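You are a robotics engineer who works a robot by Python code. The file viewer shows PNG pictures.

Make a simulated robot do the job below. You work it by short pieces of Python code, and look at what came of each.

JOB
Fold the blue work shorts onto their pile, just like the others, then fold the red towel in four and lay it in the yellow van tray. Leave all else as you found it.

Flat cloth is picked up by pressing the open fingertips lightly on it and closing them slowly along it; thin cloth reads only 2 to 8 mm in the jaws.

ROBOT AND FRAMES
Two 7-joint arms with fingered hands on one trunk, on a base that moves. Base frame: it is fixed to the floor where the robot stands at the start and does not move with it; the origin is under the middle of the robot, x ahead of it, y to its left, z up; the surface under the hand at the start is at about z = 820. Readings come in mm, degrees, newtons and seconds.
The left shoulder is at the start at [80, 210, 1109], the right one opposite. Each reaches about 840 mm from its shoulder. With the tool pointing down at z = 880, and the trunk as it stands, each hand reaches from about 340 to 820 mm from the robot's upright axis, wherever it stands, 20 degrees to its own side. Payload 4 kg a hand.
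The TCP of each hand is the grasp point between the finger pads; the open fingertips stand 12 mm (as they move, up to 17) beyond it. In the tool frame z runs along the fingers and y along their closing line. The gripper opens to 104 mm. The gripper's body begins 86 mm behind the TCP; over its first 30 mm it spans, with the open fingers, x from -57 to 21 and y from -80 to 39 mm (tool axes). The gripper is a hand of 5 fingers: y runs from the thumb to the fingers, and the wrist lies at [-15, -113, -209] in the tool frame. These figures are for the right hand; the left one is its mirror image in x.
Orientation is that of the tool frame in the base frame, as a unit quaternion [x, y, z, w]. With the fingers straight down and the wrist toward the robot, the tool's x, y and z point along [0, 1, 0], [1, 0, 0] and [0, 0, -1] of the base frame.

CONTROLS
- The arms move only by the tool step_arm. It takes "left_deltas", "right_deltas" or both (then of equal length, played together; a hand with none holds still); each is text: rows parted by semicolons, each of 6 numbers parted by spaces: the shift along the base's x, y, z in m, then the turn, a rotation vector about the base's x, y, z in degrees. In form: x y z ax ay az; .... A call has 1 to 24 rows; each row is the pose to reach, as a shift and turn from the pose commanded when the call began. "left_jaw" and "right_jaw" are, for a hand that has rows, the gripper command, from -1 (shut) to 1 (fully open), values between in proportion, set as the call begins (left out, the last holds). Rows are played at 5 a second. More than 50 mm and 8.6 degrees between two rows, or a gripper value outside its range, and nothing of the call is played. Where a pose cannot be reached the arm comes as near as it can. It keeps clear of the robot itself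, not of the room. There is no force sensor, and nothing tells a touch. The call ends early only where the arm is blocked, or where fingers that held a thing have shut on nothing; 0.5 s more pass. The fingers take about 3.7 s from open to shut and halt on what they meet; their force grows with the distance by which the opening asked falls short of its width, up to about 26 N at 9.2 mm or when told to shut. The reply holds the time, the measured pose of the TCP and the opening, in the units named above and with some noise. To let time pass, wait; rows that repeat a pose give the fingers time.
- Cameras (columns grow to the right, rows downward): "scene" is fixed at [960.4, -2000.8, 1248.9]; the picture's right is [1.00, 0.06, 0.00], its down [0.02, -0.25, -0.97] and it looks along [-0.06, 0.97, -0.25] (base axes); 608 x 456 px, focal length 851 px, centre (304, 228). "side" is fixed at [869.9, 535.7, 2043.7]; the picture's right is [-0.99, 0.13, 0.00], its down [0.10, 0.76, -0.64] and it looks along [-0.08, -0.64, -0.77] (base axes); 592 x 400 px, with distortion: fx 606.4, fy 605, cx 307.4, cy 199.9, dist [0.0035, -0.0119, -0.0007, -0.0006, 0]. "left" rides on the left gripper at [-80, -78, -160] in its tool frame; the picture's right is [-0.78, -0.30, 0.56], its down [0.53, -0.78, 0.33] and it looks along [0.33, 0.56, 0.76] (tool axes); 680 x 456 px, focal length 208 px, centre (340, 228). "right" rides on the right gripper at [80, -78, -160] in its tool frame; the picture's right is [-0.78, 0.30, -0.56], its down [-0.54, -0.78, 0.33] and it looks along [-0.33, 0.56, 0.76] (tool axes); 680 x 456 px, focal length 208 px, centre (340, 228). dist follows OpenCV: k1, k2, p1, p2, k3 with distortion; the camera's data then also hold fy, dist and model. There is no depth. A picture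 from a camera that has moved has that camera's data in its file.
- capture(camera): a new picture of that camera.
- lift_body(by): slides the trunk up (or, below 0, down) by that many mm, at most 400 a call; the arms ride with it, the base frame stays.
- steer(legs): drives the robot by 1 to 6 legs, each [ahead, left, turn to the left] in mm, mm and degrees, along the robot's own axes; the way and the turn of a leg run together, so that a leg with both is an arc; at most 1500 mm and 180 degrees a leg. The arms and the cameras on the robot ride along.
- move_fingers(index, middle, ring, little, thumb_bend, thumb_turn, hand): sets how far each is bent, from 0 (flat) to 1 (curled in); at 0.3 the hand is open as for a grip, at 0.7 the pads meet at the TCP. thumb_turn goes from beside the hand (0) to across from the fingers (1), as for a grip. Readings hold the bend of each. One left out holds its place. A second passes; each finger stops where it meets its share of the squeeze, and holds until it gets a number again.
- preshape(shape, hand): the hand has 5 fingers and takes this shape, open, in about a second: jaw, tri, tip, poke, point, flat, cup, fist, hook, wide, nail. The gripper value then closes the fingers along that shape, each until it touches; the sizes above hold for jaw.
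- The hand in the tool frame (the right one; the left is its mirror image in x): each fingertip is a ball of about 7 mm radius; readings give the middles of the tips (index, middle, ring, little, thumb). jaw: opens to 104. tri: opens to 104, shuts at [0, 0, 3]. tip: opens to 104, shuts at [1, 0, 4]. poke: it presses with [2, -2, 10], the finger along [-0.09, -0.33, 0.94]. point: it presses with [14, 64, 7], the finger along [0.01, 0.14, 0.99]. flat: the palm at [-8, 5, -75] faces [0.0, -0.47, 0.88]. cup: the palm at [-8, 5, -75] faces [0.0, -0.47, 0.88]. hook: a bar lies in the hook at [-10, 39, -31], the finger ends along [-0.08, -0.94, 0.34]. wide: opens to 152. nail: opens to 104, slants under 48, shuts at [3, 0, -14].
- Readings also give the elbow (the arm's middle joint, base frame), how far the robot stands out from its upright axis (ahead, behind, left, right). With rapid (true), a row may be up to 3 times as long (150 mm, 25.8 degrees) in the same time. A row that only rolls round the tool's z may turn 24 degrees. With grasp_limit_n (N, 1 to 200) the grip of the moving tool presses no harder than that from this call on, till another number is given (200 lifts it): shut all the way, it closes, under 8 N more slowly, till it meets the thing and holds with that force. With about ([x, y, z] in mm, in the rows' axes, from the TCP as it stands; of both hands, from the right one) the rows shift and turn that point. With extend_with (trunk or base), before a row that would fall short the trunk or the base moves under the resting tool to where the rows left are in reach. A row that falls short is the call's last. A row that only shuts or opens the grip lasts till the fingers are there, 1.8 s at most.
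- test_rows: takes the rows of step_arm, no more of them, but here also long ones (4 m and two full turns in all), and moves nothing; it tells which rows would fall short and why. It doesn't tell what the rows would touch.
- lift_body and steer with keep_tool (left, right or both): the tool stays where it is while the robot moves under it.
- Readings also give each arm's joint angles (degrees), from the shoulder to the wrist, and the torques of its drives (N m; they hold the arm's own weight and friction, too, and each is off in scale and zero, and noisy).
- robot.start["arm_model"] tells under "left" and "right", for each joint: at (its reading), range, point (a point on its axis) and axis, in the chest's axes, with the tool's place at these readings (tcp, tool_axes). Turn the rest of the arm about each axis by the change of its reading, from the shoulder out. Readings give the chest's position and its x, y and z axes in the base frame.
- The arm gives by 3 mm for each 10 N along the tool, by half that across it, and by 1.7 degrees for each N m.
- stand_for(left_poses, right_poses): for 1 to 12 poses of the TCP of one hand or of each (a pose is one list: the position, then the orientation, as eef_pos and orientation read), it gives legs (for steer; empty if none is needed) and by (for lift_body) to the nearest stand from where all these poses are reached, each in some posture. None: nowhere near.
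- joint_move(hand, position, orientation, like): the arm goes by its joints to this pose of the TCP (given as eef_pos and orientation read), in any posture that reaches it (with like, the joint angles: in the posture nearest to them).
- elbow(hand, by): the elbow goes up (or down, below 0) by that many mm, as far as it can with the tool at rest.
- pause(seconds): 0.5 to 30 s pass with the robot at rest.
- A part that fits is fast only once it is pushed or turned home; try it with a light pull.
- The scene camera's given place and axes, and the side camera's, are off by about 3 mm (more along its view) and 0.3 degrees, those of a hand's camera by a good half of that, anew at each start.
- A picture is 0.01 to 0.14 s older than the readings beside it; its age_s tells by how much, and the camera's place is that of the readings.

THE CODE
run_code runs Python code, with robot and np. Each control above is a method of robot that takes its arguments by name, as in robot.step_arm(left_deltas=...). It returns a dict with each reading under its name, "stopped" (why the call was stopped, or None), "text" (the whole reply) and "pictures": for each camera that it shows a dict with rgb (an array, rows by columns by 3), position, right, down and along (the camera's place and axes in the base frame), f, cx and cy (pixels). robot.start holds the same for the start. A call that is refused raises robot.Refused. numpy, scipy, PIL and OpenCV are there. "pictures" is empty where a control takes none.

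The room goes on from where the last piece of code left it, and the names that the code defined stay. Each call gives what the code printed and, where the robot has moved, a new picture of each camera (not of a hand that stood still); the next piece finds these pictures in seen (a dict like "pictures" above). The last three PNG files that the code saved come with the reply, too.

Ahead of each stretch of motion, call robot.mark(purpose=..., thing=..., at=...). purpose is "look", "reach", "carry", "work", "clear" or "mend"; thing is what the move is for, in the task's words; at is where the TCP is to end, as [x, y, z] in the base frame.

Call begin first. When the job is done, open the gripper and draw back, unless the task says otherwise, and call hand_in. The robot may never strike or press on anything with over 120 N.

Request:
begin()

```text
The code runs in /workdir/runs/start0.
time: 0.0
left_eef_pos: [504.8, 142.3, 937.2]
left_orientation: [0.707, 0.707, 0.001, -0.001]
left_opening: 103.6
left_shape: jaw
left_bend: [0.3, 0.3, 0.3, 0.3, 0.3, 0.97]
left_fingertips: [[-5.6, 58.0, 3.0], [11.1, 59.0, 3.9], [28.4, 60.3, 0.0], [42.9, 57.4, -19.1], [0.4, -58.7, 2.4]]
left_joint angles: [-52.0, 60.7, 55.3, 109.2, -44.5, -98.1, -30.1]
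left_joint torques: [0.13, 9.71, -3.91, 2.17, 0.47, 0.91, -0.33]
left_elbow: [225.0, -2.0, 953.0]
right_eef_pos: [541.3, -276.4, 955.7]
right_orientation: [0.707, 0.707, 0.0, -0.001]
right_opening: 103.6
right_shape: jaw
right_bend: [0.3, 0.3, 0.3, 0.3, 0.3, 0.97]
right_fingertips: [[5.6, 57.7, 3.3], [-10.6, 59.6, 3.8], [-27.5, 58.5, 0.0], [-43.0, 56.4, -18.5], [-0.6, -59.7, 2.0]]
right_joint angles: [47.8, 62.8, -47.6, 99.0, 44.1, -97.9, 21.8]
right_joint torques: [0.15, 11.69, 4.71, 1.14, -0.43, 0.82, 0.06]
right_elbow: [244.0, -413.0, 960.0]
trunk travel left (down, up): [-484.0, 356.0]
robot x, y, heading: [-0.8, -0.5, -0.2]
stands out: [620.0, 270.0, 300.0, 490.0]
chest position: [2.9, -1.3, 1109.3]
chest axes: [[1.0, 0.0, -0.0026], [0.0, 1.0, 0.0011], [0.0026, -0.0011, 1.0]]
at 0 s; pictures: scene, right, left, side
```

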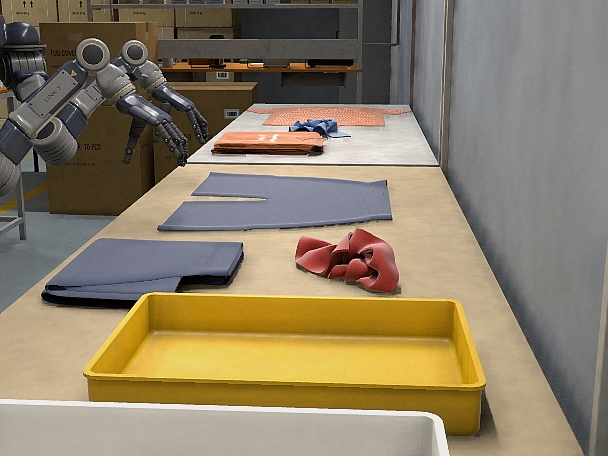

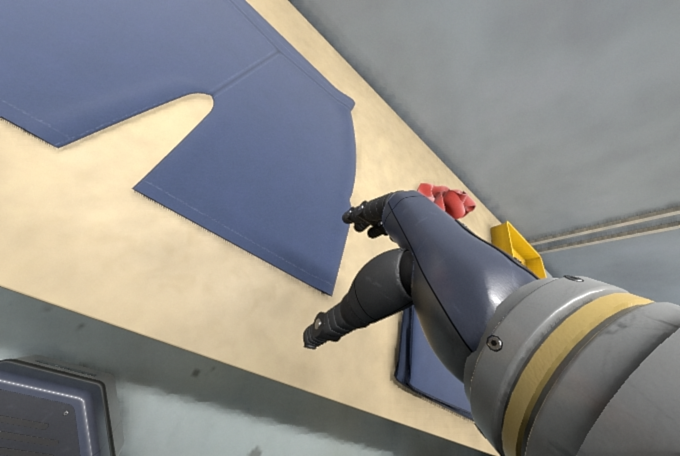

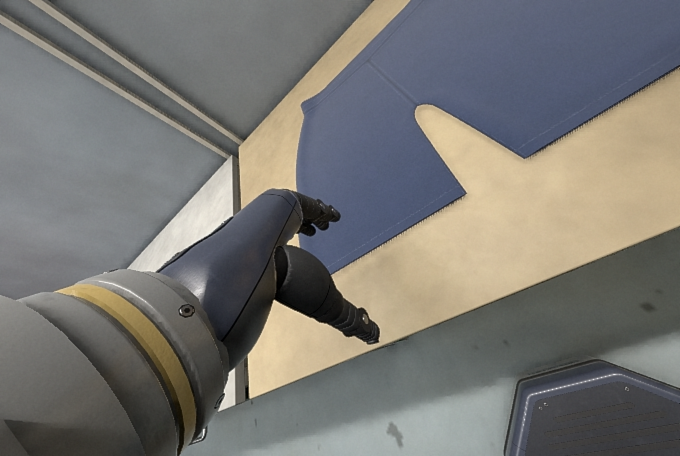

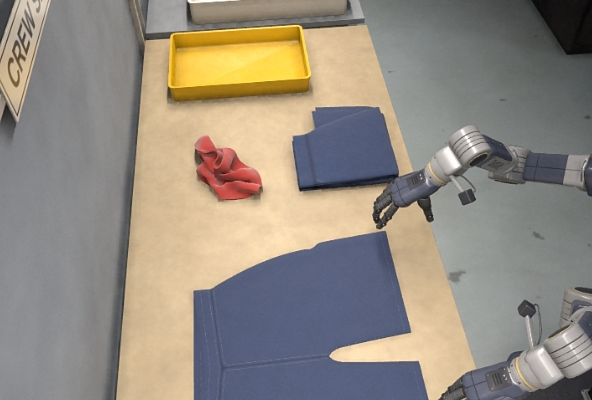

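```python
import numpy as np, cv2, os
from PIL import Image
S=robot.start
print(S.keys())
for k,p in S['pictures'].items():
    print(k,{a:(b if a!='rgb' else b.shape) for a,b in p.items()})
    Image.fromarray(p['rgb']).save(f'{k}0.png')
print(S['arm_model'])
def crop(p,box,s,name):
    im=Image.fromarray(p['rgb']).crop(box)
    im=im.resize((im.width*s,im.height*s),Image.BICUBIC); im.save(name)
P=S['pictures']
crop(P['scene'],(20,200,420,330),4,'a.png')
crop(P['side'],(170,80,430,220),5,'b.png')
print(os.getcwd())
```

```text
dict_keys(['stopped', 'text', 'time', 'left_eef_pos', 'left_orientation', 'left_opening', 'left_shape', 'left_bend', 'left_fingertips', 'left_joint angles', 'left_joint torques', 'left_elbow', 'right_eef_pos', 'right_orientation', 'right_opening', 'right_shape', 'right_bend', 'right_fingertips', 'right_joint angles', 'right_joint torques', 'right_elbow', 'trunk travel left (down, up)', 'robot x, y, heading', 'stands out', 'chest position', 'chest axes', 'pictures', 'arm_model'])
scene {'position': array([  960.4, -2000.8,  1248.9]), 'right': array([0.9979, 0.0641, 0.    ]), 'down': array([ 0.0159, -0.2478, -0.9687]), 'along': array([-0.0621,  0.9667, -0.2483]), 'f': 850.9, 'cx': 304.0, 'cy': 228.0, 'age_s': 0.034, 'rgb': (456, 608, 3)}
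right {'position': array([ 463.3, -196.2, 1116.1]), 'right': array([ 0.2977, -0.7759,  0.556 ]), 'down': array([-0.7767, -0.5356, -0.3316]), 'along': array([ 0.5551, -0.3332, -0.7622]), 'f': 207.9, 'cx': 340.0, 'cy': 228.0, 'age_s': 0.029, 'rgb': (456, 680, 3)}
left {'position': array([ 426.6,   61.2, 1097.2]), 'right': array([-0.2951, -0.7759, -0.5577]), 'down': array([-0.7776,  0.5342, -0.3317]), 'along': array([ 0.5552,  0.3357, -0.7609]), 'f': 207.9, 'cx': 340.0, 'cy': 228.0, 'age_s': 0.032, 'rgb': (456, 680, 3)}
side {'position': array([ 869.9,  535.7, 2043.7]), 'right': array([-0.9919,  0.1272,  0.    ]), 'down': array([ 0.0975,  0.7607, -0.6417]), 'along': array([-0.0816, -0.6365, -0.7669]), 'f': 606.4, 'cx': 307.4, 'cy': 199.9, 'fy': 605.0, 'dist': array([ 0.0035, -0.0119, -0.0007, -0.0006,  0.    ]), 'model': 'radial', 'age_s': 0.039, 'rgb': (400, 592, 3)}
{'left': {'at': [-52.01, 60.71, 55.31, 109.18, -44.47, -98.11, -30.12], 'range': [[-107.0, 107.0], [-66.0, 124.0], [-147.0, 147.0], [2.0, 147.0], [-164.0, 164.0], [-115.0, 115.0], [-172.0, 172.0]], 'point': [[76.9, 211.3, 70.1], [77.1, 211.3, 0.1], [125.5, 149.4, -43.8], [222.2, -0.8, -156.0], [263.8, 58.0, -89.6], [385.4, 159.5, 39.1], [427.8, 159.5, -16.7]], 'axis': [[-0.0026, 0.0011, 1.0], [-0.7881, -0.6156, -0.0014], [-0.5382, 0.6878, 0.4871], [-0.2027, -0.6666, 0.7174], [-0.5959, -0.4974, -0.6305], [0.3997, -0.8647, 0.3043], [-0.6054, 0.0002, 0.7959]], 'slides': [False, False, False, False, False, False, False], 'tcp': [499.8, 144.4, -169.6], 'tool_axes': [[-0.0004, 1.0, -0.0006], [1.0, 0.0004, 0.0045], [0.0045, -0.0006, -1.0]]}, 'right': {'at': [47.82, 62.84, -47.64, 99.05, 44.1, -97.94, 21.82], 'range': [[-107.0, 107.0], [-66.0, 124.0], [-147.0, 147.0], [2.0, 147.0], [-164.0, 164.0], [-115.0, 115.0], [-172.0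, 172.0]], 'point': [[76.9, -208.7, 70.5], [77.1, -208.7, 0.5], [130.9, -268.1, -40.3], [241.6, -412.1, -147.7], [289.7, -364.4, -76.8], [422.1, -289.0, 58.9], [464.4, -289.1, 3.1]], 'axis': [[0.0026, -0.0011, -1.0], [-0.741, -0.6715, -0.0012], [0.5987, -0.6598, -0.4542], [-0.2745, -0.7016, 0.6576], [0.649, 0.3694, 0.6651], [0.2967, -0.9279, 0.2259], [0.6043, -0.0008, -0.7968]], 'slides': [False, False, False, False, False, False, False], 'tcp': [536.2, -274.3, -150.0], 'tool_axes': [[-0.0006, 1.0, -0.0014], [1.0, 0.0006, 0.0031], [0.0031, -0.0014, -1.0]]}}
/workdir/runs/start0
at 0 s; pictures: side0.png, a.png, b.png
```

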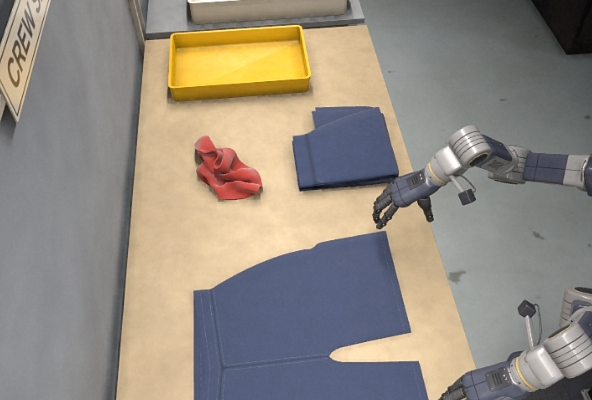

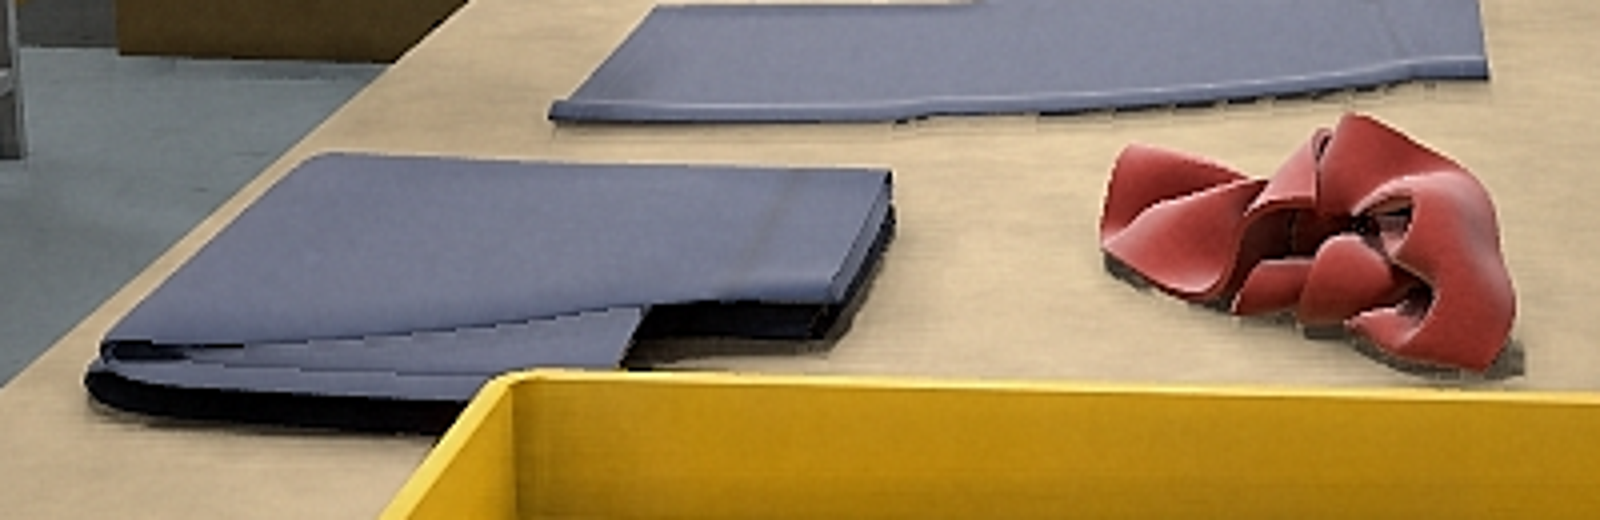

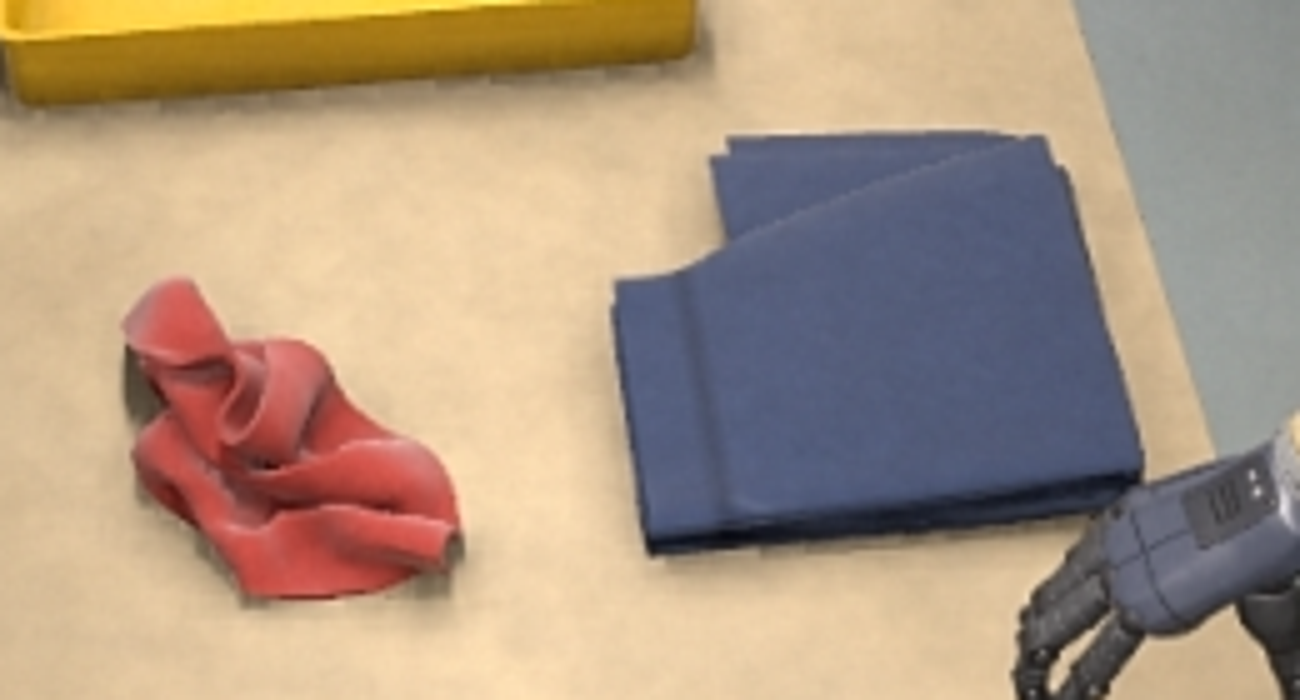

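```python
def proj(p,X):
    X=np.atleast_2d(np.array(X,float))-p['position']
    z=X@p['along']; x=X@p['right']/z; y=X@p['down']/z
    if 'dist' in p:
        k1,k2,p1,p2,k3=p['dist']; r2=x*x+y*y; d=1+k1*r2+k2*r2**2+k3*r2**3
        x,y=x*d+2*p1*x*y+p2*(r2+2*x*x), y*d+p1*(r2+2*y*y)+2*p2*x*y
    u=p['cx']+p['f']*x; v=p['cy']+p.get('fy',p['f'])*y
    u=np.where(z>0,u,-1e4)
    return np.stack([u,v],-1)
def ray(p,u,v):
    x=(u-p['cx'])/p['f']; y=(v-p['cy'])/p.get('fy',p['f'])
    if 'dist' in p:
        k1,k2,p1,p2,k3=p['dist']; x0,y0=x,y
        for i in range(5):
            r2=x*x+y*y; d=1+k1*r2+k2*r2**2+k3*r2**3
            x,y=(x0-2*p1*x*y-p2*(r2+2*x*x))/d,(y0-p1*(r2+2*y*y)-2*p2*x*y)/d
    d=p['along']+x*p['right']+y*p['down']; return d/np.linalg.norm(d)
def onz(p,u,v,z=820):
    d=ray(p,u,v); return p['position']+d*(z-p['position'][2])/d[2]
def tri(*obs):
    A=np.zeros((3,3));b=np.zeros(3)
    for p,u,v in obs:
        d=ray(p,u,v);M=np.eye(3)-np.outer(d,d);A+=M;b+=M@p['position']
    X=np.linalg.solve(A,b)
    return X,[np.round(proj(p,X)[0]-[u,v],1) for p,u,v in obs]
def ortho(p,xr,yr,z=820,s=1.0,name=None,grid=50,pts=None):
    # picture: up = +x, left = +y
    xs=np.arange(xr[1],xr[0],-1/s); ys=np.arange(yr[1],yr[0],-1/s)
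    XX,YY=np.meshgrid(xs,ys,indexing='ij')
    uv=proj(p,np.stack([XX.ravel(),YY.ravel(),np.full(XX.size,z)],-1)).reshape(*XX.shape,2).astype(np.float32)
    im=cv2.remap(np.ascontiguousarray(p['rgb']),uv[...,0]-0.5,uv[...,1]-0.5,cv2.INTER_CUBIC)
    if grid:
        ov=im.copy()
        for x in range(int(np.ceil(xr[0]/grid)*grid),int(xr[1]),grid):
            r=int(round((xr[1]-x)*s)); cv2.line(ov,(0,r),(im.shape[1],r),(0,255,0),1)
        for y in range(int(np.ceil(yr[0]/grid)*grid),int(yr[1]),grid):
            c=int(round((yr[1]-y)*s)); cv2.line(ov,(c,0),(c,im.shape[0]),(0,255,0),1)
        im=cv2.addWeighted(ov,0.25,im,0.75,0)
        for x in range(int(np.ceil(xr[0]/grid)*grid),int(xr[1]),grid):
            r=int(round((xr[1]-x)*s)); cv2.putText(im,str(x),(2,r-2),0,0.4,(255,255,255),1)
        for y in range(int(np.ceil(yr[0]/grid)*grid),int(yr[1]),grid):
            c=int(round((yr[1]-y)*s)); cv2.putText(im,str(y),(c+2,12),0,0.4,(255,255,255),1)
    if pts is not None:
        for q in pts:
            cv2.circle(im,(int((yr[1]-q[1])*s),int((xr[1]-q[0])*s)),4,(255,0,255),1)
    if name: Image.fromarray(im).save(name)
    return im
ortho(P['side'],(350,1250),(-1400,400),s=0.9,name='a.png',grid=100)
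ortho(P['scene'],(350,1250),(-1400,400),s=0.9,name='b.png',grid=100)
a=ortho(P['left'],(350,1250),(-450,400),s=0.9,grid=100);b=ortho(P['right'],(350,1250),(-800,250),s=0.9,grid=100)
Image.fromarray(np.hstack([a,b])).save('c.png')
```

```text
at 0 s; pictures: a.png, b.png, c.png
```

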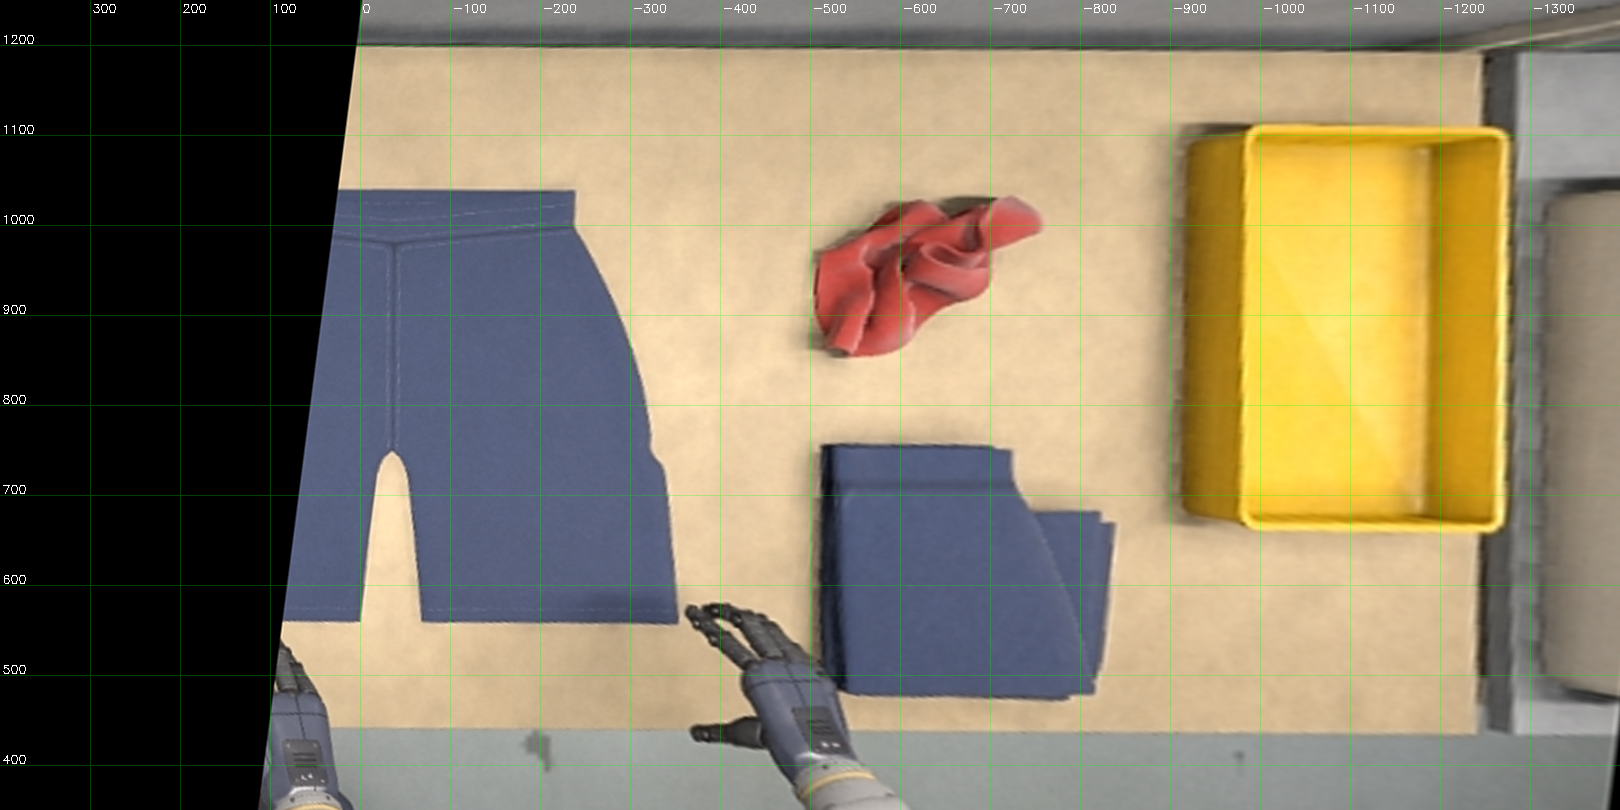

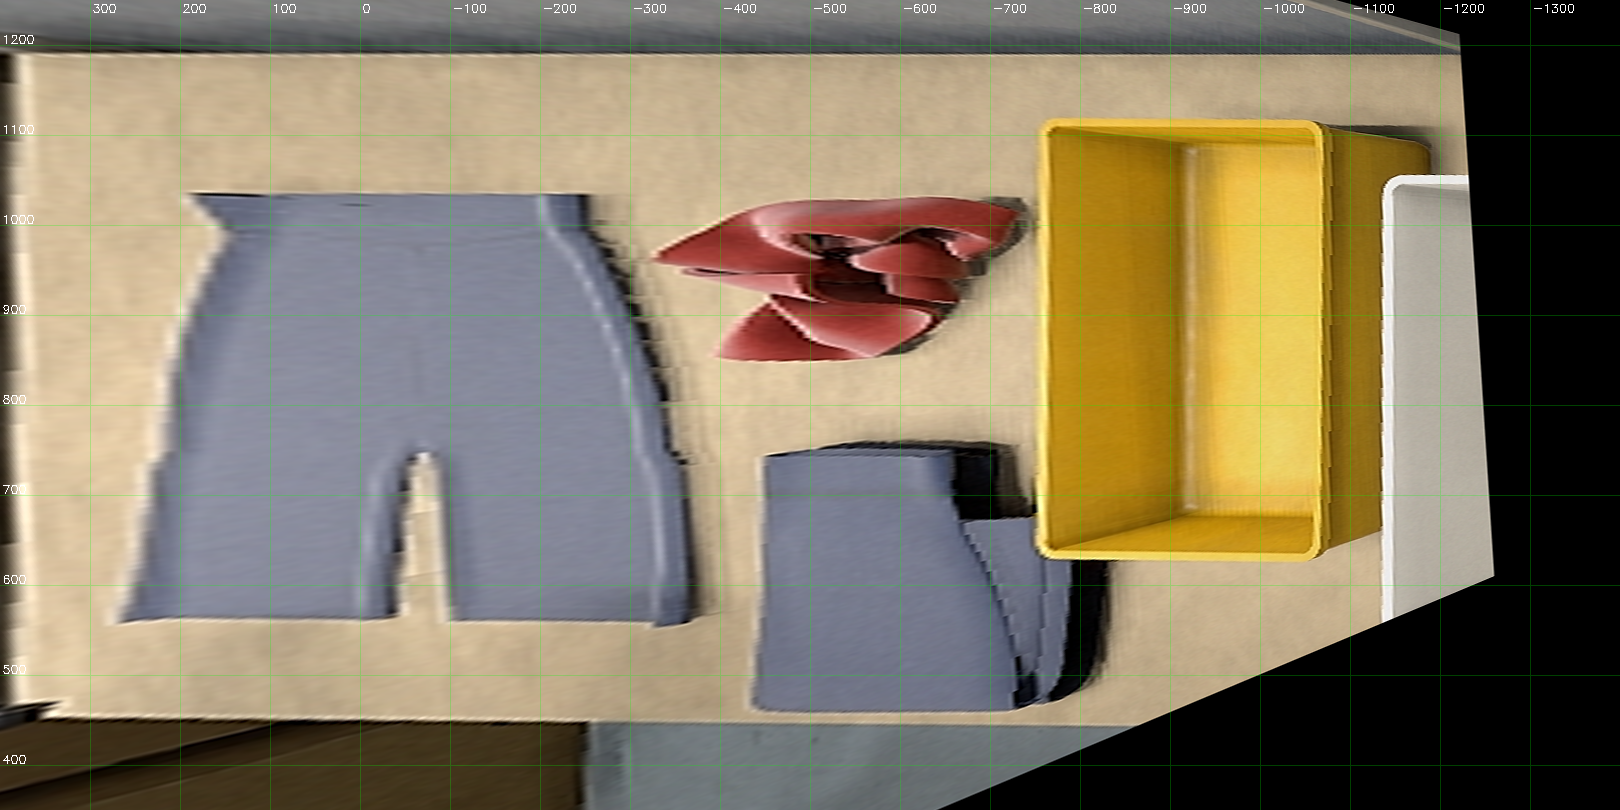

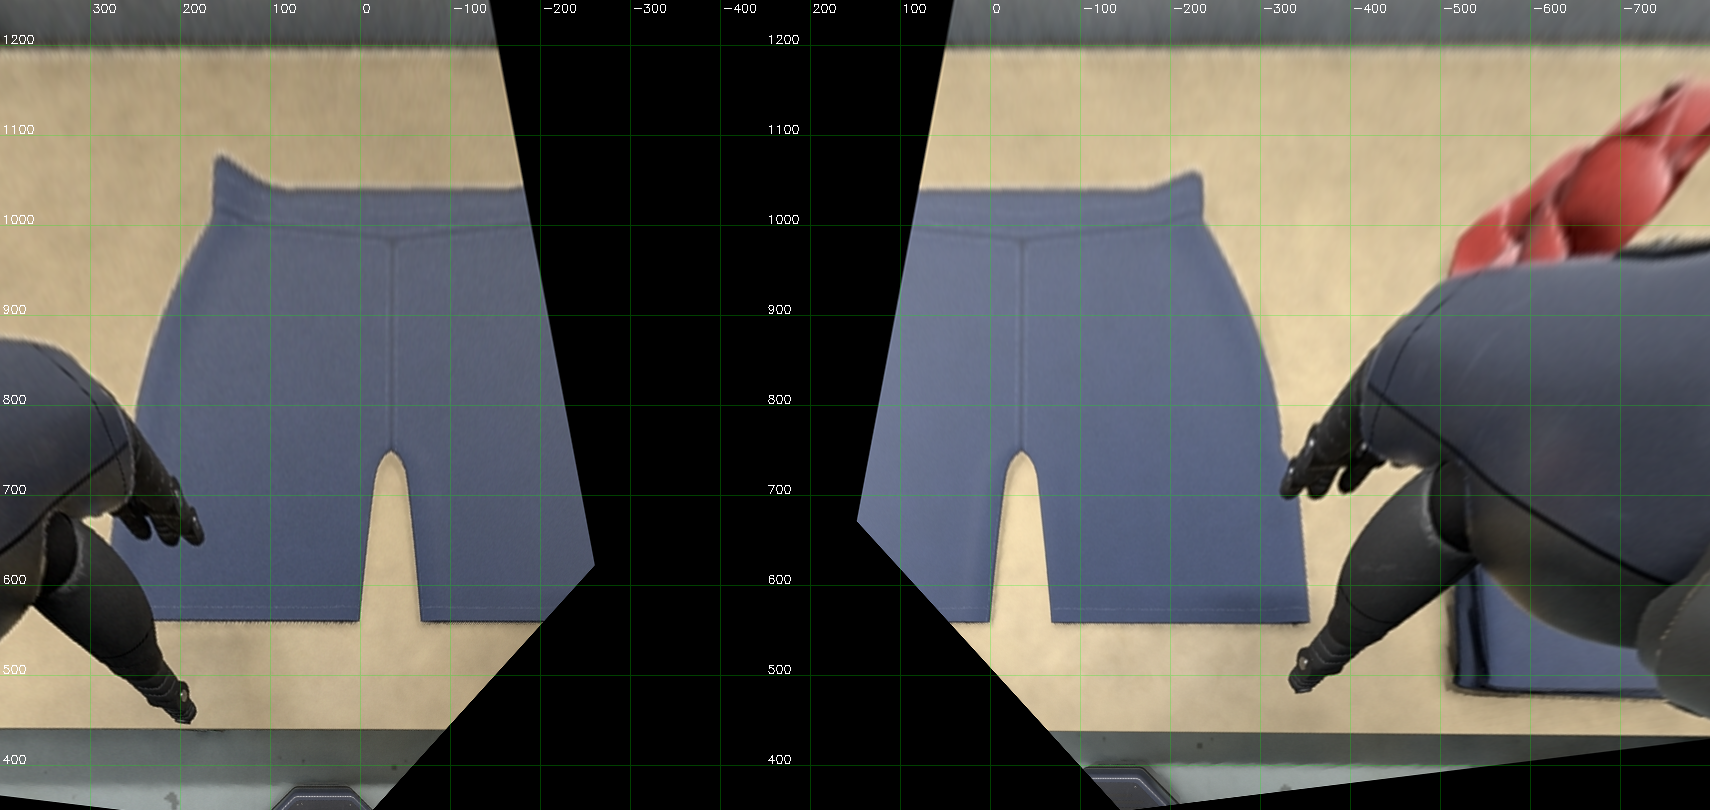

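```python
def cap(c,n=1):
    ims=[]
    for i in range(n):
        r=robot.capture(camera=c); p=r['pictures'][c]; ims.append(p['rgb'].astype(np.float32))
    p=dict(p); p['rgbf']=np.mean(ims,0); p['rgb']=np.clip(p['rgbf']+0.5,0,255).astype(np.uint8); return p
A={c:cap(c,8) for c in ['scene','side','right','left']}
def zoom(p,box,s,name,gamma=1.0,gain=1.0):
    im=p.get('rgbf',p['rgb']).astype(np.float32)[box[1]:box[3],box[0]:box[2]]
    im=cv2.resize(im,None,fx=s,fy=s,interpolation=cv2.INTER_LANCZOS4)
    im=np.clip(gain*255*(np.clip(im,0,255)/255)**gamma,0,255).astype(np.uint8)
    if name: Image.fromarray(im).save(name)
    return im
zoom(A['scene'],(30,228,260,315),7,'a.png',0.5)
zoom(A['side'],(280,95,410,200),10,'b.png',0.6)
zoom(A['right'],(380,290,490,430),8,'c.png',0.5)
print(robot.capture(camera='scene')['time'])
```

```text
Traceback (most recent call last):
  File "code3", line 17, in <module>
    print(robot.capture(camera='scene')['time'])
          ~~~~~~~~~~~~~~~~~~~~~~~~~~~~~^^^^^^^^
KeyError: 'time'
at 0 s; pictures: a.png, b.png, c.png
```

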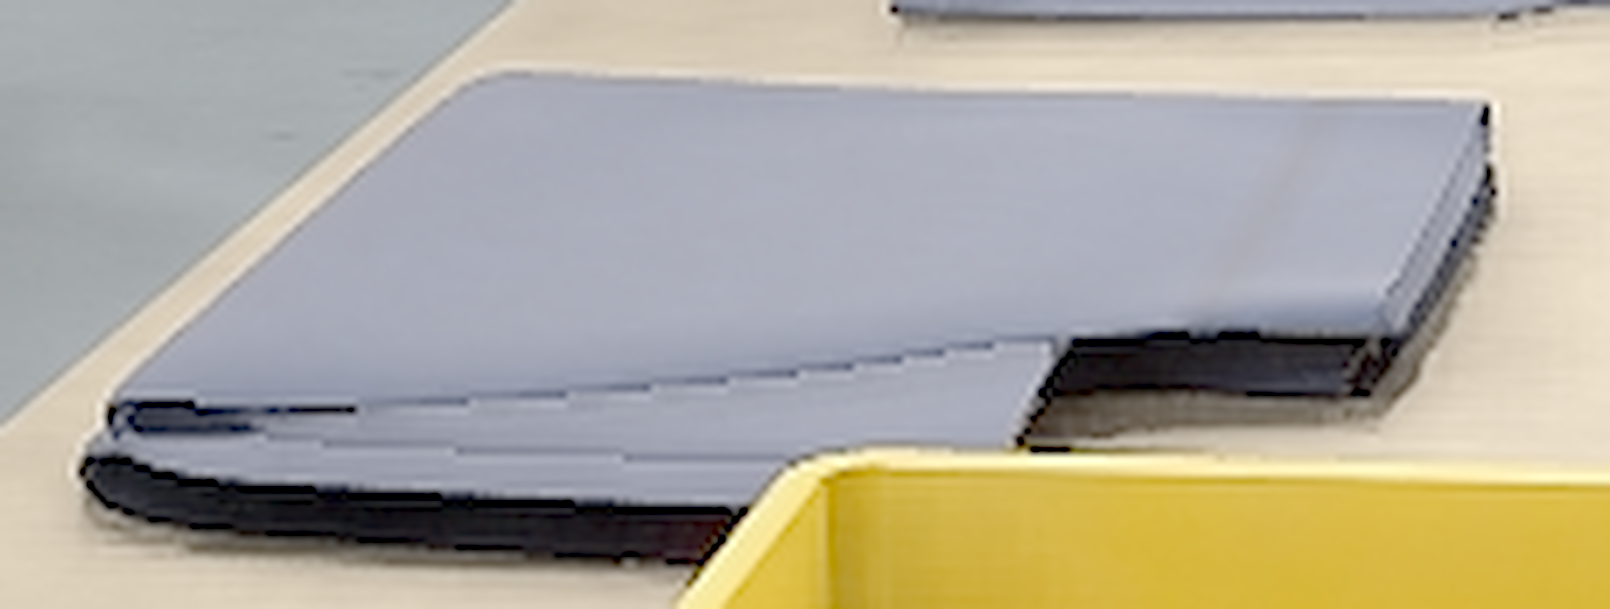

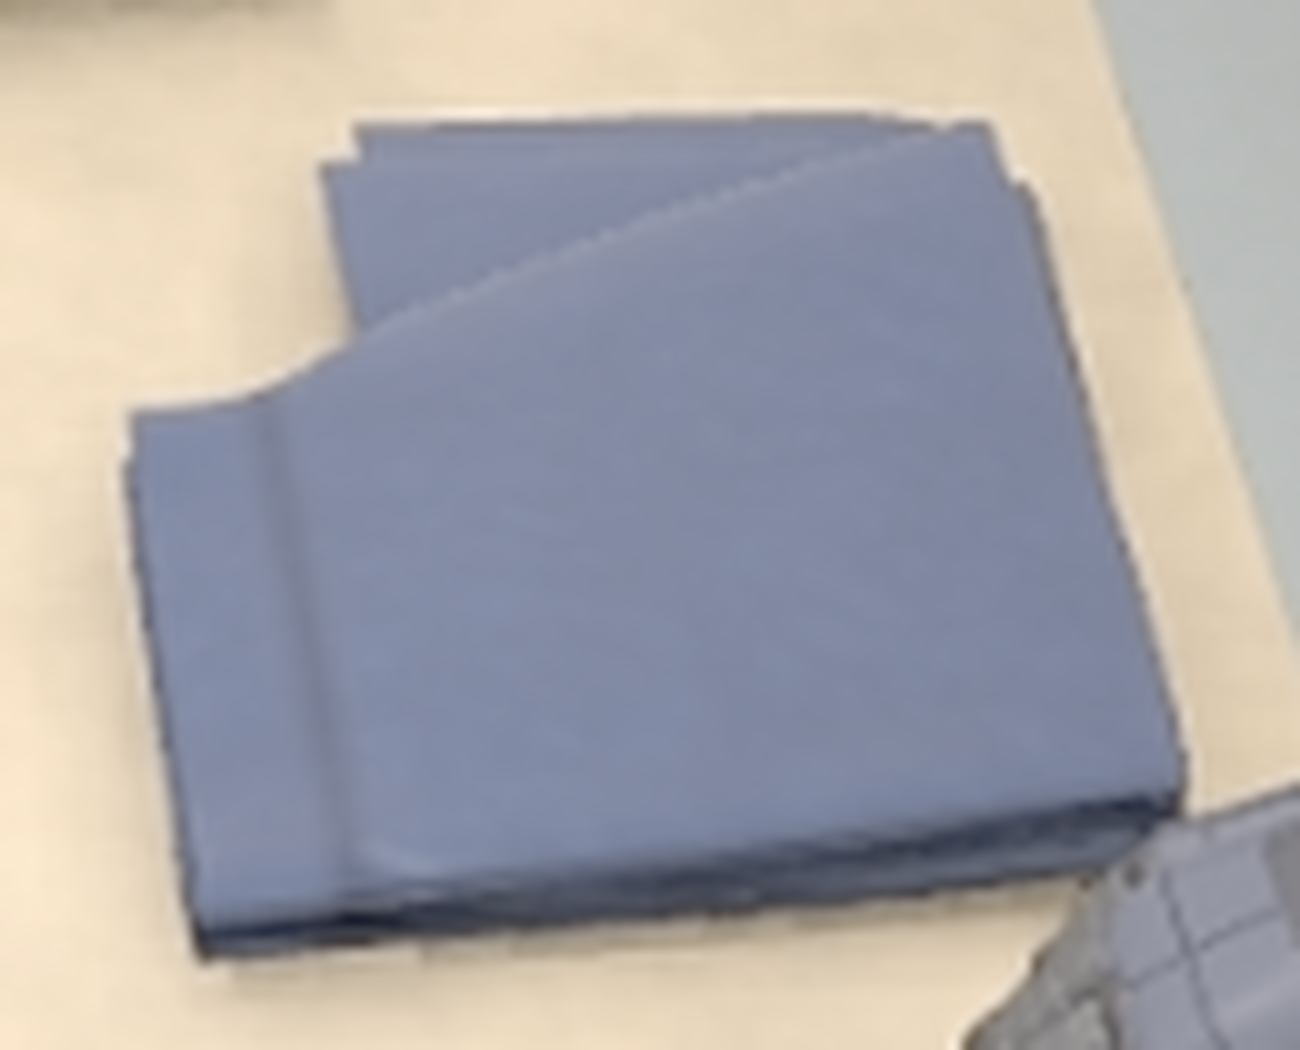

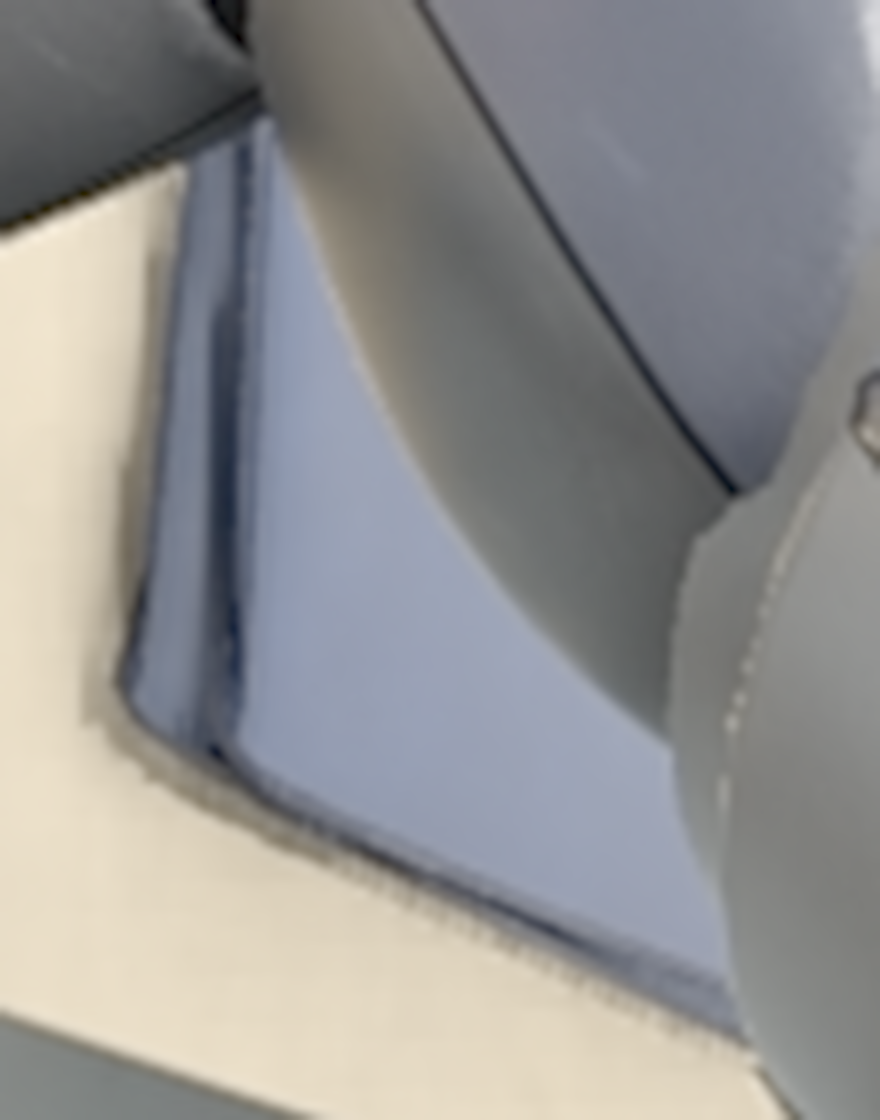

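```python
sc,sd=A['scene'],A['side']
print('waist R top',tri((sc,227.9,271.6),(sd,293.2,136.2)))
print('waist R bottom',tri((sc,225,284.4),(sd,292.5,141.5)))
print('waist L top',tri((sc,242.1,242.7),(sd,299.5,187.5)))
print('fold R top',tri((sc,30+115/7,228+402/7),(sd,280+99,95+12.4)))
print('fold R bot',tri((sc,30+82/7,228+462/7),(sd,280+103,95+18.5)))
print('fold L top',tri((sc,30+490/7,228+73/7),(sd,280+118.3,95+78)))
# flat shorts
print('hem R',tri((sc,157.5,228.5),(sd,385.3,231.5)), tri((A['right'],332,295),(sd,385.3,231.5)))
print('crotch',tri((A['right'],212,95),(A['left'],417,105),(sd,329,356)))
print('hem inner R',tri((A['right'],133,188),(A['left'],525,158),(sd,411,332)))
print('hem inner L',tri((A['right'],58,148),(A['left'],466,194),(sd,418,361)))
print('waist R',tri((A['right'],353,102),(sd,193.5,290.5),(sc,392,216)))
print('waist L',tri((A['left'],302,103),(sc,387,180)))
zoom(A['scene'],(145,165,405,240),6,'a.png',0.7)
zoom(A['side'],(285,165,410,200),13,'b.png',0.45)
zoom(A['scene'],(35,270,135,312),16,'c.png',0.4)
```

```text
waist R top (array([ 752.99185413, -701.51703895,  840.86971103]), [array([-0.7, -0.1]), array([-0.4,  0.1])])
waist R bottom (array([ 751.69493292, -703.51002483,  819.19631492]), [array([1.5, 0.3]), array([ 0.8, -0.3])])
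waist L top (array([ 754.07028789, -511.95522363,  836.51491185]), [array([1.4, 0.2]), array([ 0.9, -0.3])])
fold R top (array([ 486.93045561, -789.95837625,  841.19613431]), [array([-0.7, -0.3]), array([-0.3,  0.2])])
fold R bot (array([ 474.97342988, -780.82901764,  823.96439283]), [array([-0.6, -0.3]), array([-0.3,  0.2])])
fold L top (array([ 489.73029697, -522.10616669,  843.64952142]), [array([-0.6, -0.2]), array([-0.4,  0.2])])
hem R (array([ 557.38050031, -352.28565806,  819.374651  ]), [array([0.3, 0.1]), array([ 0.2, -0.1])]) (array([ 559.11180015, -351.07908081,  823.24207803]), [array([-1., -0.]), array([-0.2, -0.6])])
crotch (array([749.91665077, -34.96803987, 821.71567643]), [array([-0.3, -0.3]), array([ 0.4, -0.2]), array([-0.1,  0.1])])
hem inner R (array([560.001652  , -68.28901826, 820.98517192]), [array([ 0.4, -0.3]), array([ 0.8, -0.2]), array([0.1, 0.3])])
hem inner L (array([560.32952839,   1.20200753, 819.70628394]), [array([ 1.2, -0.4]), array([ 0.9, -0.5]), array([0.5, 0.5])])
waist R (array([1036.35949664, -230.9435634 ,  826.45600395]), [array([0.8, 1.2]), array([0.7, 1.4]), array([ 0.9, -1.2])])
waist L (array([1036.94539193,  149.27618678,  831.56110611]), [array([1.5, 1.3]), array([ 0.7, -1.7])])
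at 0 s; pictures: a.png, b.png, c.png
```

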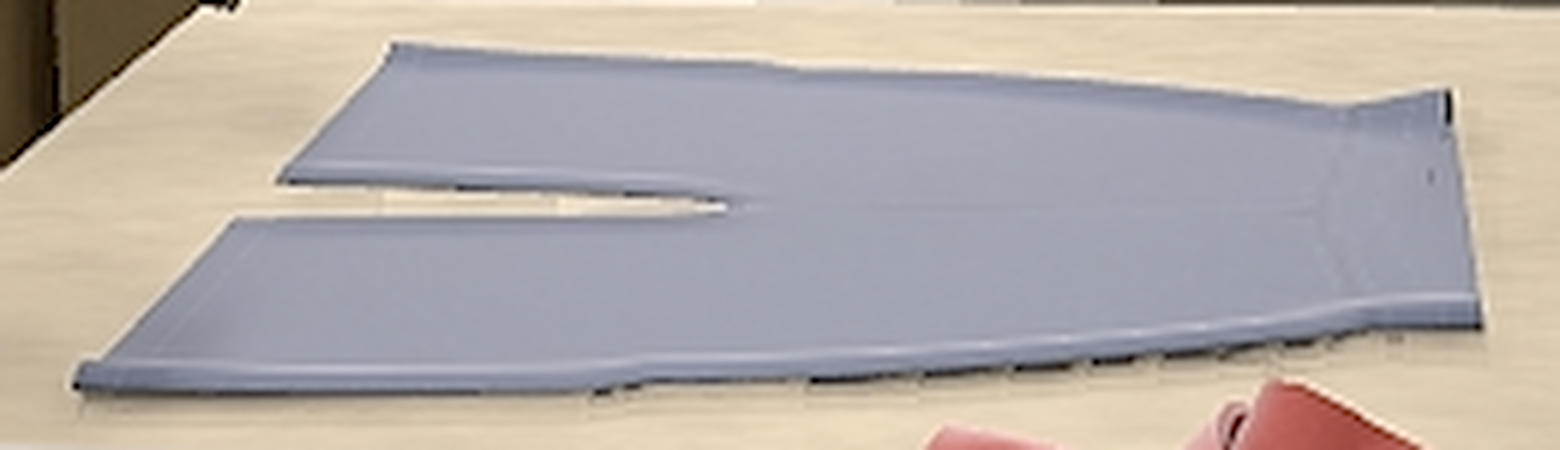

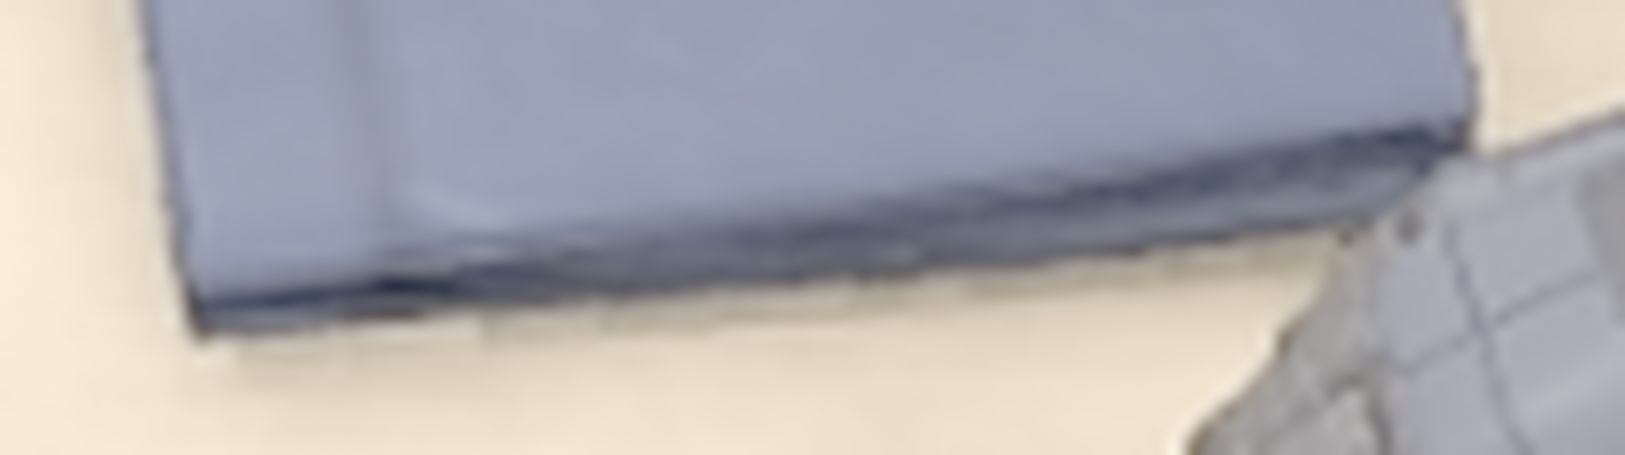

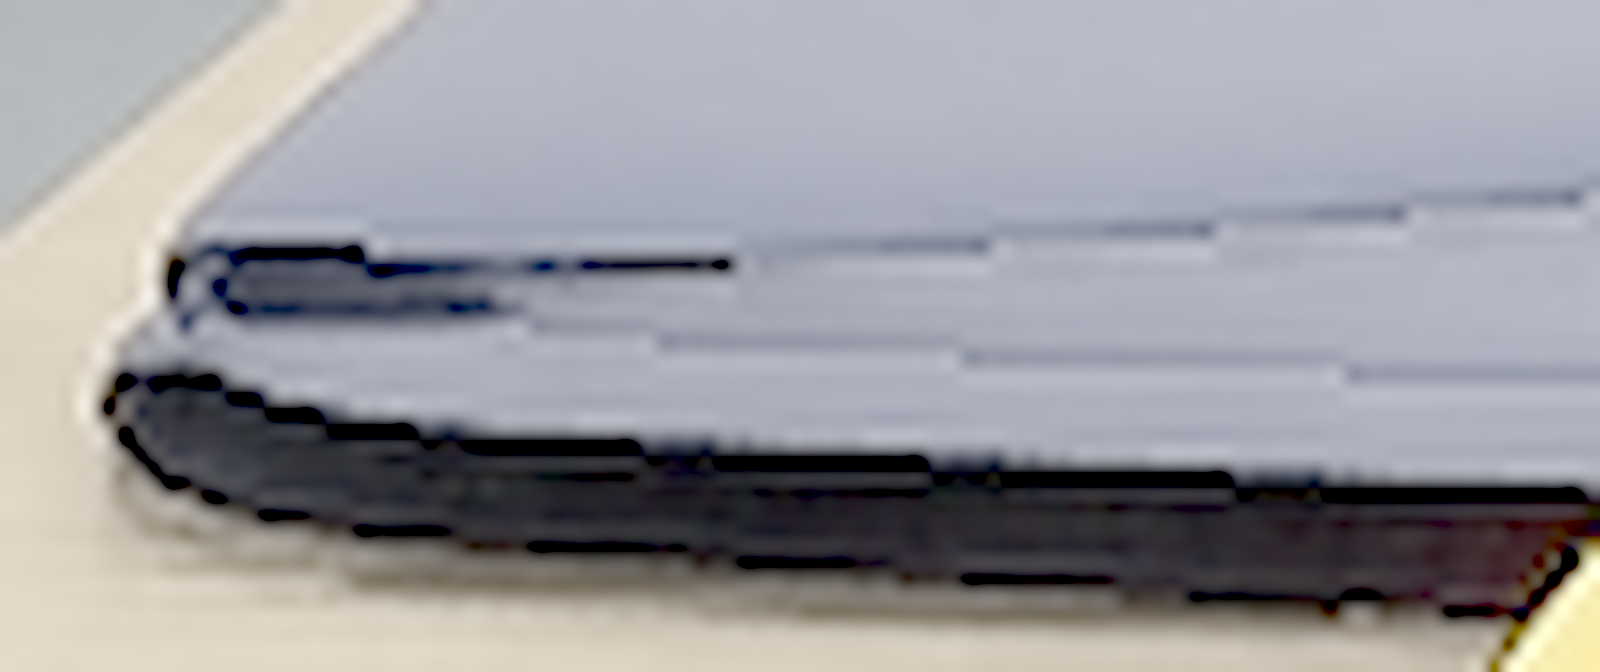

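```python
from scipy.spatial.transform import Rotation as Rot, Slerp
from scipy.optimize import least_squares
AM=S['arm_model']
def fk(h,q,full=False):
    m=AM[h]; R=np.eye(3); t=np.zeros(3); pts=[]
    for i in range(7):
        a=np.array(m['axis'][i]); a=a/np.linalg.norm(a); p=np.array(m['point'][i])
        pts.append(R@p+t)
        Ri=Rot.from_rotvec(a*np.radians(q[i]-m['at'][i])).as_matrix()
        t=R@(p-Ri@p)+t; R=R@Ri
    P_=R@np.array(m['tcp'])+t; Rt=R@np.array(m['tool_axes']).T
    return (P_,Rt,np.array(pts)) if full else (P_,Rt)
R0=np.array([[0,1,0],[1,0,0],[0,0,-1.]])
def ori(yaw=0,pitch=0,roll=0):
    # yaw about z; pitch>0: fingers lean toward the tool's +y (forward); roll>0: about the closing line, fingers lean to the left
    return Rot.from_euler('z',yaw,degrees=True).as_matrix()@Rot.from_euler('y',-pitch,degrees=True).as_matrix()@Rot.from_euler('x',roll,degrees=True).as_matrix()@R0
def ik(h,p,R,chest=(3,-1,1109),q0=None,tries=3):
    m=AM[h]; rg=np.array(m['range']); lo,hi=rg[:,0]+3,rg[:,1]-3
    p=np.array(p,float)-np.array(chest); best=None
    qs=np.array(m['at'] if q0 is None else q0,float)
    rs=np.random.RandomState(0)
    for k in range(tries):
        qi=np.clip(qs+(0 if k==0 else rs.randn(7)*25),lo+1,hi-1)
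        def f(q):
            P_,Rt=fk(h,q); return np.r_[P_-p,Rot.from_matrix(Rt@R.T).as_rotvec()*300,(q-qs)*0.01]
        r=least_squares(f,qi,bounds=(lo,hi),max_nfev=60)
        e=np.linalg.norm(r.fun[:6])
        if best is None or e<best[0]: best=(e,r.x)
        if e<1: break
    return best
for h in ['left','right']:
    P_,Rt,pts=fk(h,AM[h]['at'],True); print(h,pts.round())
for x in [700,750,800,850,900]:
    print(x,[ (yaw,round(ik('right',(x,-220,830),ori(yaw))[0],1)) for yaw in (-45,0,45,90)])
print(np.round(A['scene']['rgbf'][296:312,80].astype(int)).tolist())
print(np.round(A['scene']['rgbf'][296:312,110].astype(int)).tolist())
print(np.round(A['scene']['rgbf'][270:294,205].astype(int)).tolist())
zoom(A['scene'],(180,95,420,170),6,'a.png',0.8)
zoom(A['scene'],(170,235,255,300),14,'b.png',0.4)
```

```text
left [[  77.  211.   70.]
 [  77.  211.    0.]
 [ 126.  149.  -44.]
 [ 222.   -1. -156.]
 [ 264.   58.  -90.]
 [ 385.  160.   39.]
 [ 428.  160.  -17.]]
right [[  77. -209.   70.]
 [  77. -209.    0.]
 [ 131. -268.  -40.]
 [ 242. -412. -148.]
 [ 290. -364.  -77.]
 [ 422. -289.   59.]
 [ 464. -289.    3.]]
700 [(-45, np.float64(0.0)), (0, np.float64(0.0)), (45, np.float64(0.0)), (90, np.float64(41.5))]
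750 [(-45, np.float64(0.0)), (0, np.float64(0.0)), (45, np.float64(12.1)), (90, np.float64(79.8))]
800 [(-45, np.float64(31.3)), (0, np.float64(11.2)), (45, np.float64(51.7)), (90, np.float64(118.3))]
850 [(-45, np.float64(72.4)), (0, np.float64(53.3)), (45, np.float64(91.9)), (90, np.float64(157.2))]
900 [(-45, np.float64(114.2)), (0, np.float64(96.1)), (45, np.float64(132.7)), (90, np.float64(196.5))]
[[93, 98, 114], [59, 62, 73], [0, 0, 1], [0, 0, 0], [1, 1, 1], [1, 1, 1], [1, 1, 2], [3, 3, 4], [1, 1, 1], [10, 8, 7], [35, 30, 25], [68, 60, 49], [86, 75, 58], [149, 135, 112], [165, 147, 120], [172, 153, 124]]
[[94, 98, 118], [92, 96, 115], [108, 111, 126], [0, 0, 1], [0, 0, 1], [1, 0, 2], [2, 2, 3], [2, 2, 3], [3, 2, 3], [4, 4, 5], [6, 5, 6], [0, 0, 0], [36, 30, 22], [91, 80, 64], [151, 136, 114], [155, 138, 112]]
[[118, 121, 137], [107, 111, 129], [93, 99, 119], [79, 85, 105], [53, 58, 74], [0, 0, 3], [0, 0, 1], [5, 5, 5], [5, 4, 5], [6, 5, 7], [7, 6, 8], [7, 6, 10], [9, 8, 12], [8, 6, 8], [17, 13, 9], [56, 50, 42], [51, 43, 34], [55, 46, 36], [60, 50, 37], [122, 108, 89], [154, 138, 113], [170, 151, 122], [174, 151, 109], [211, 184, 116]]
at 0 s; pictures: a.png, b.png
```

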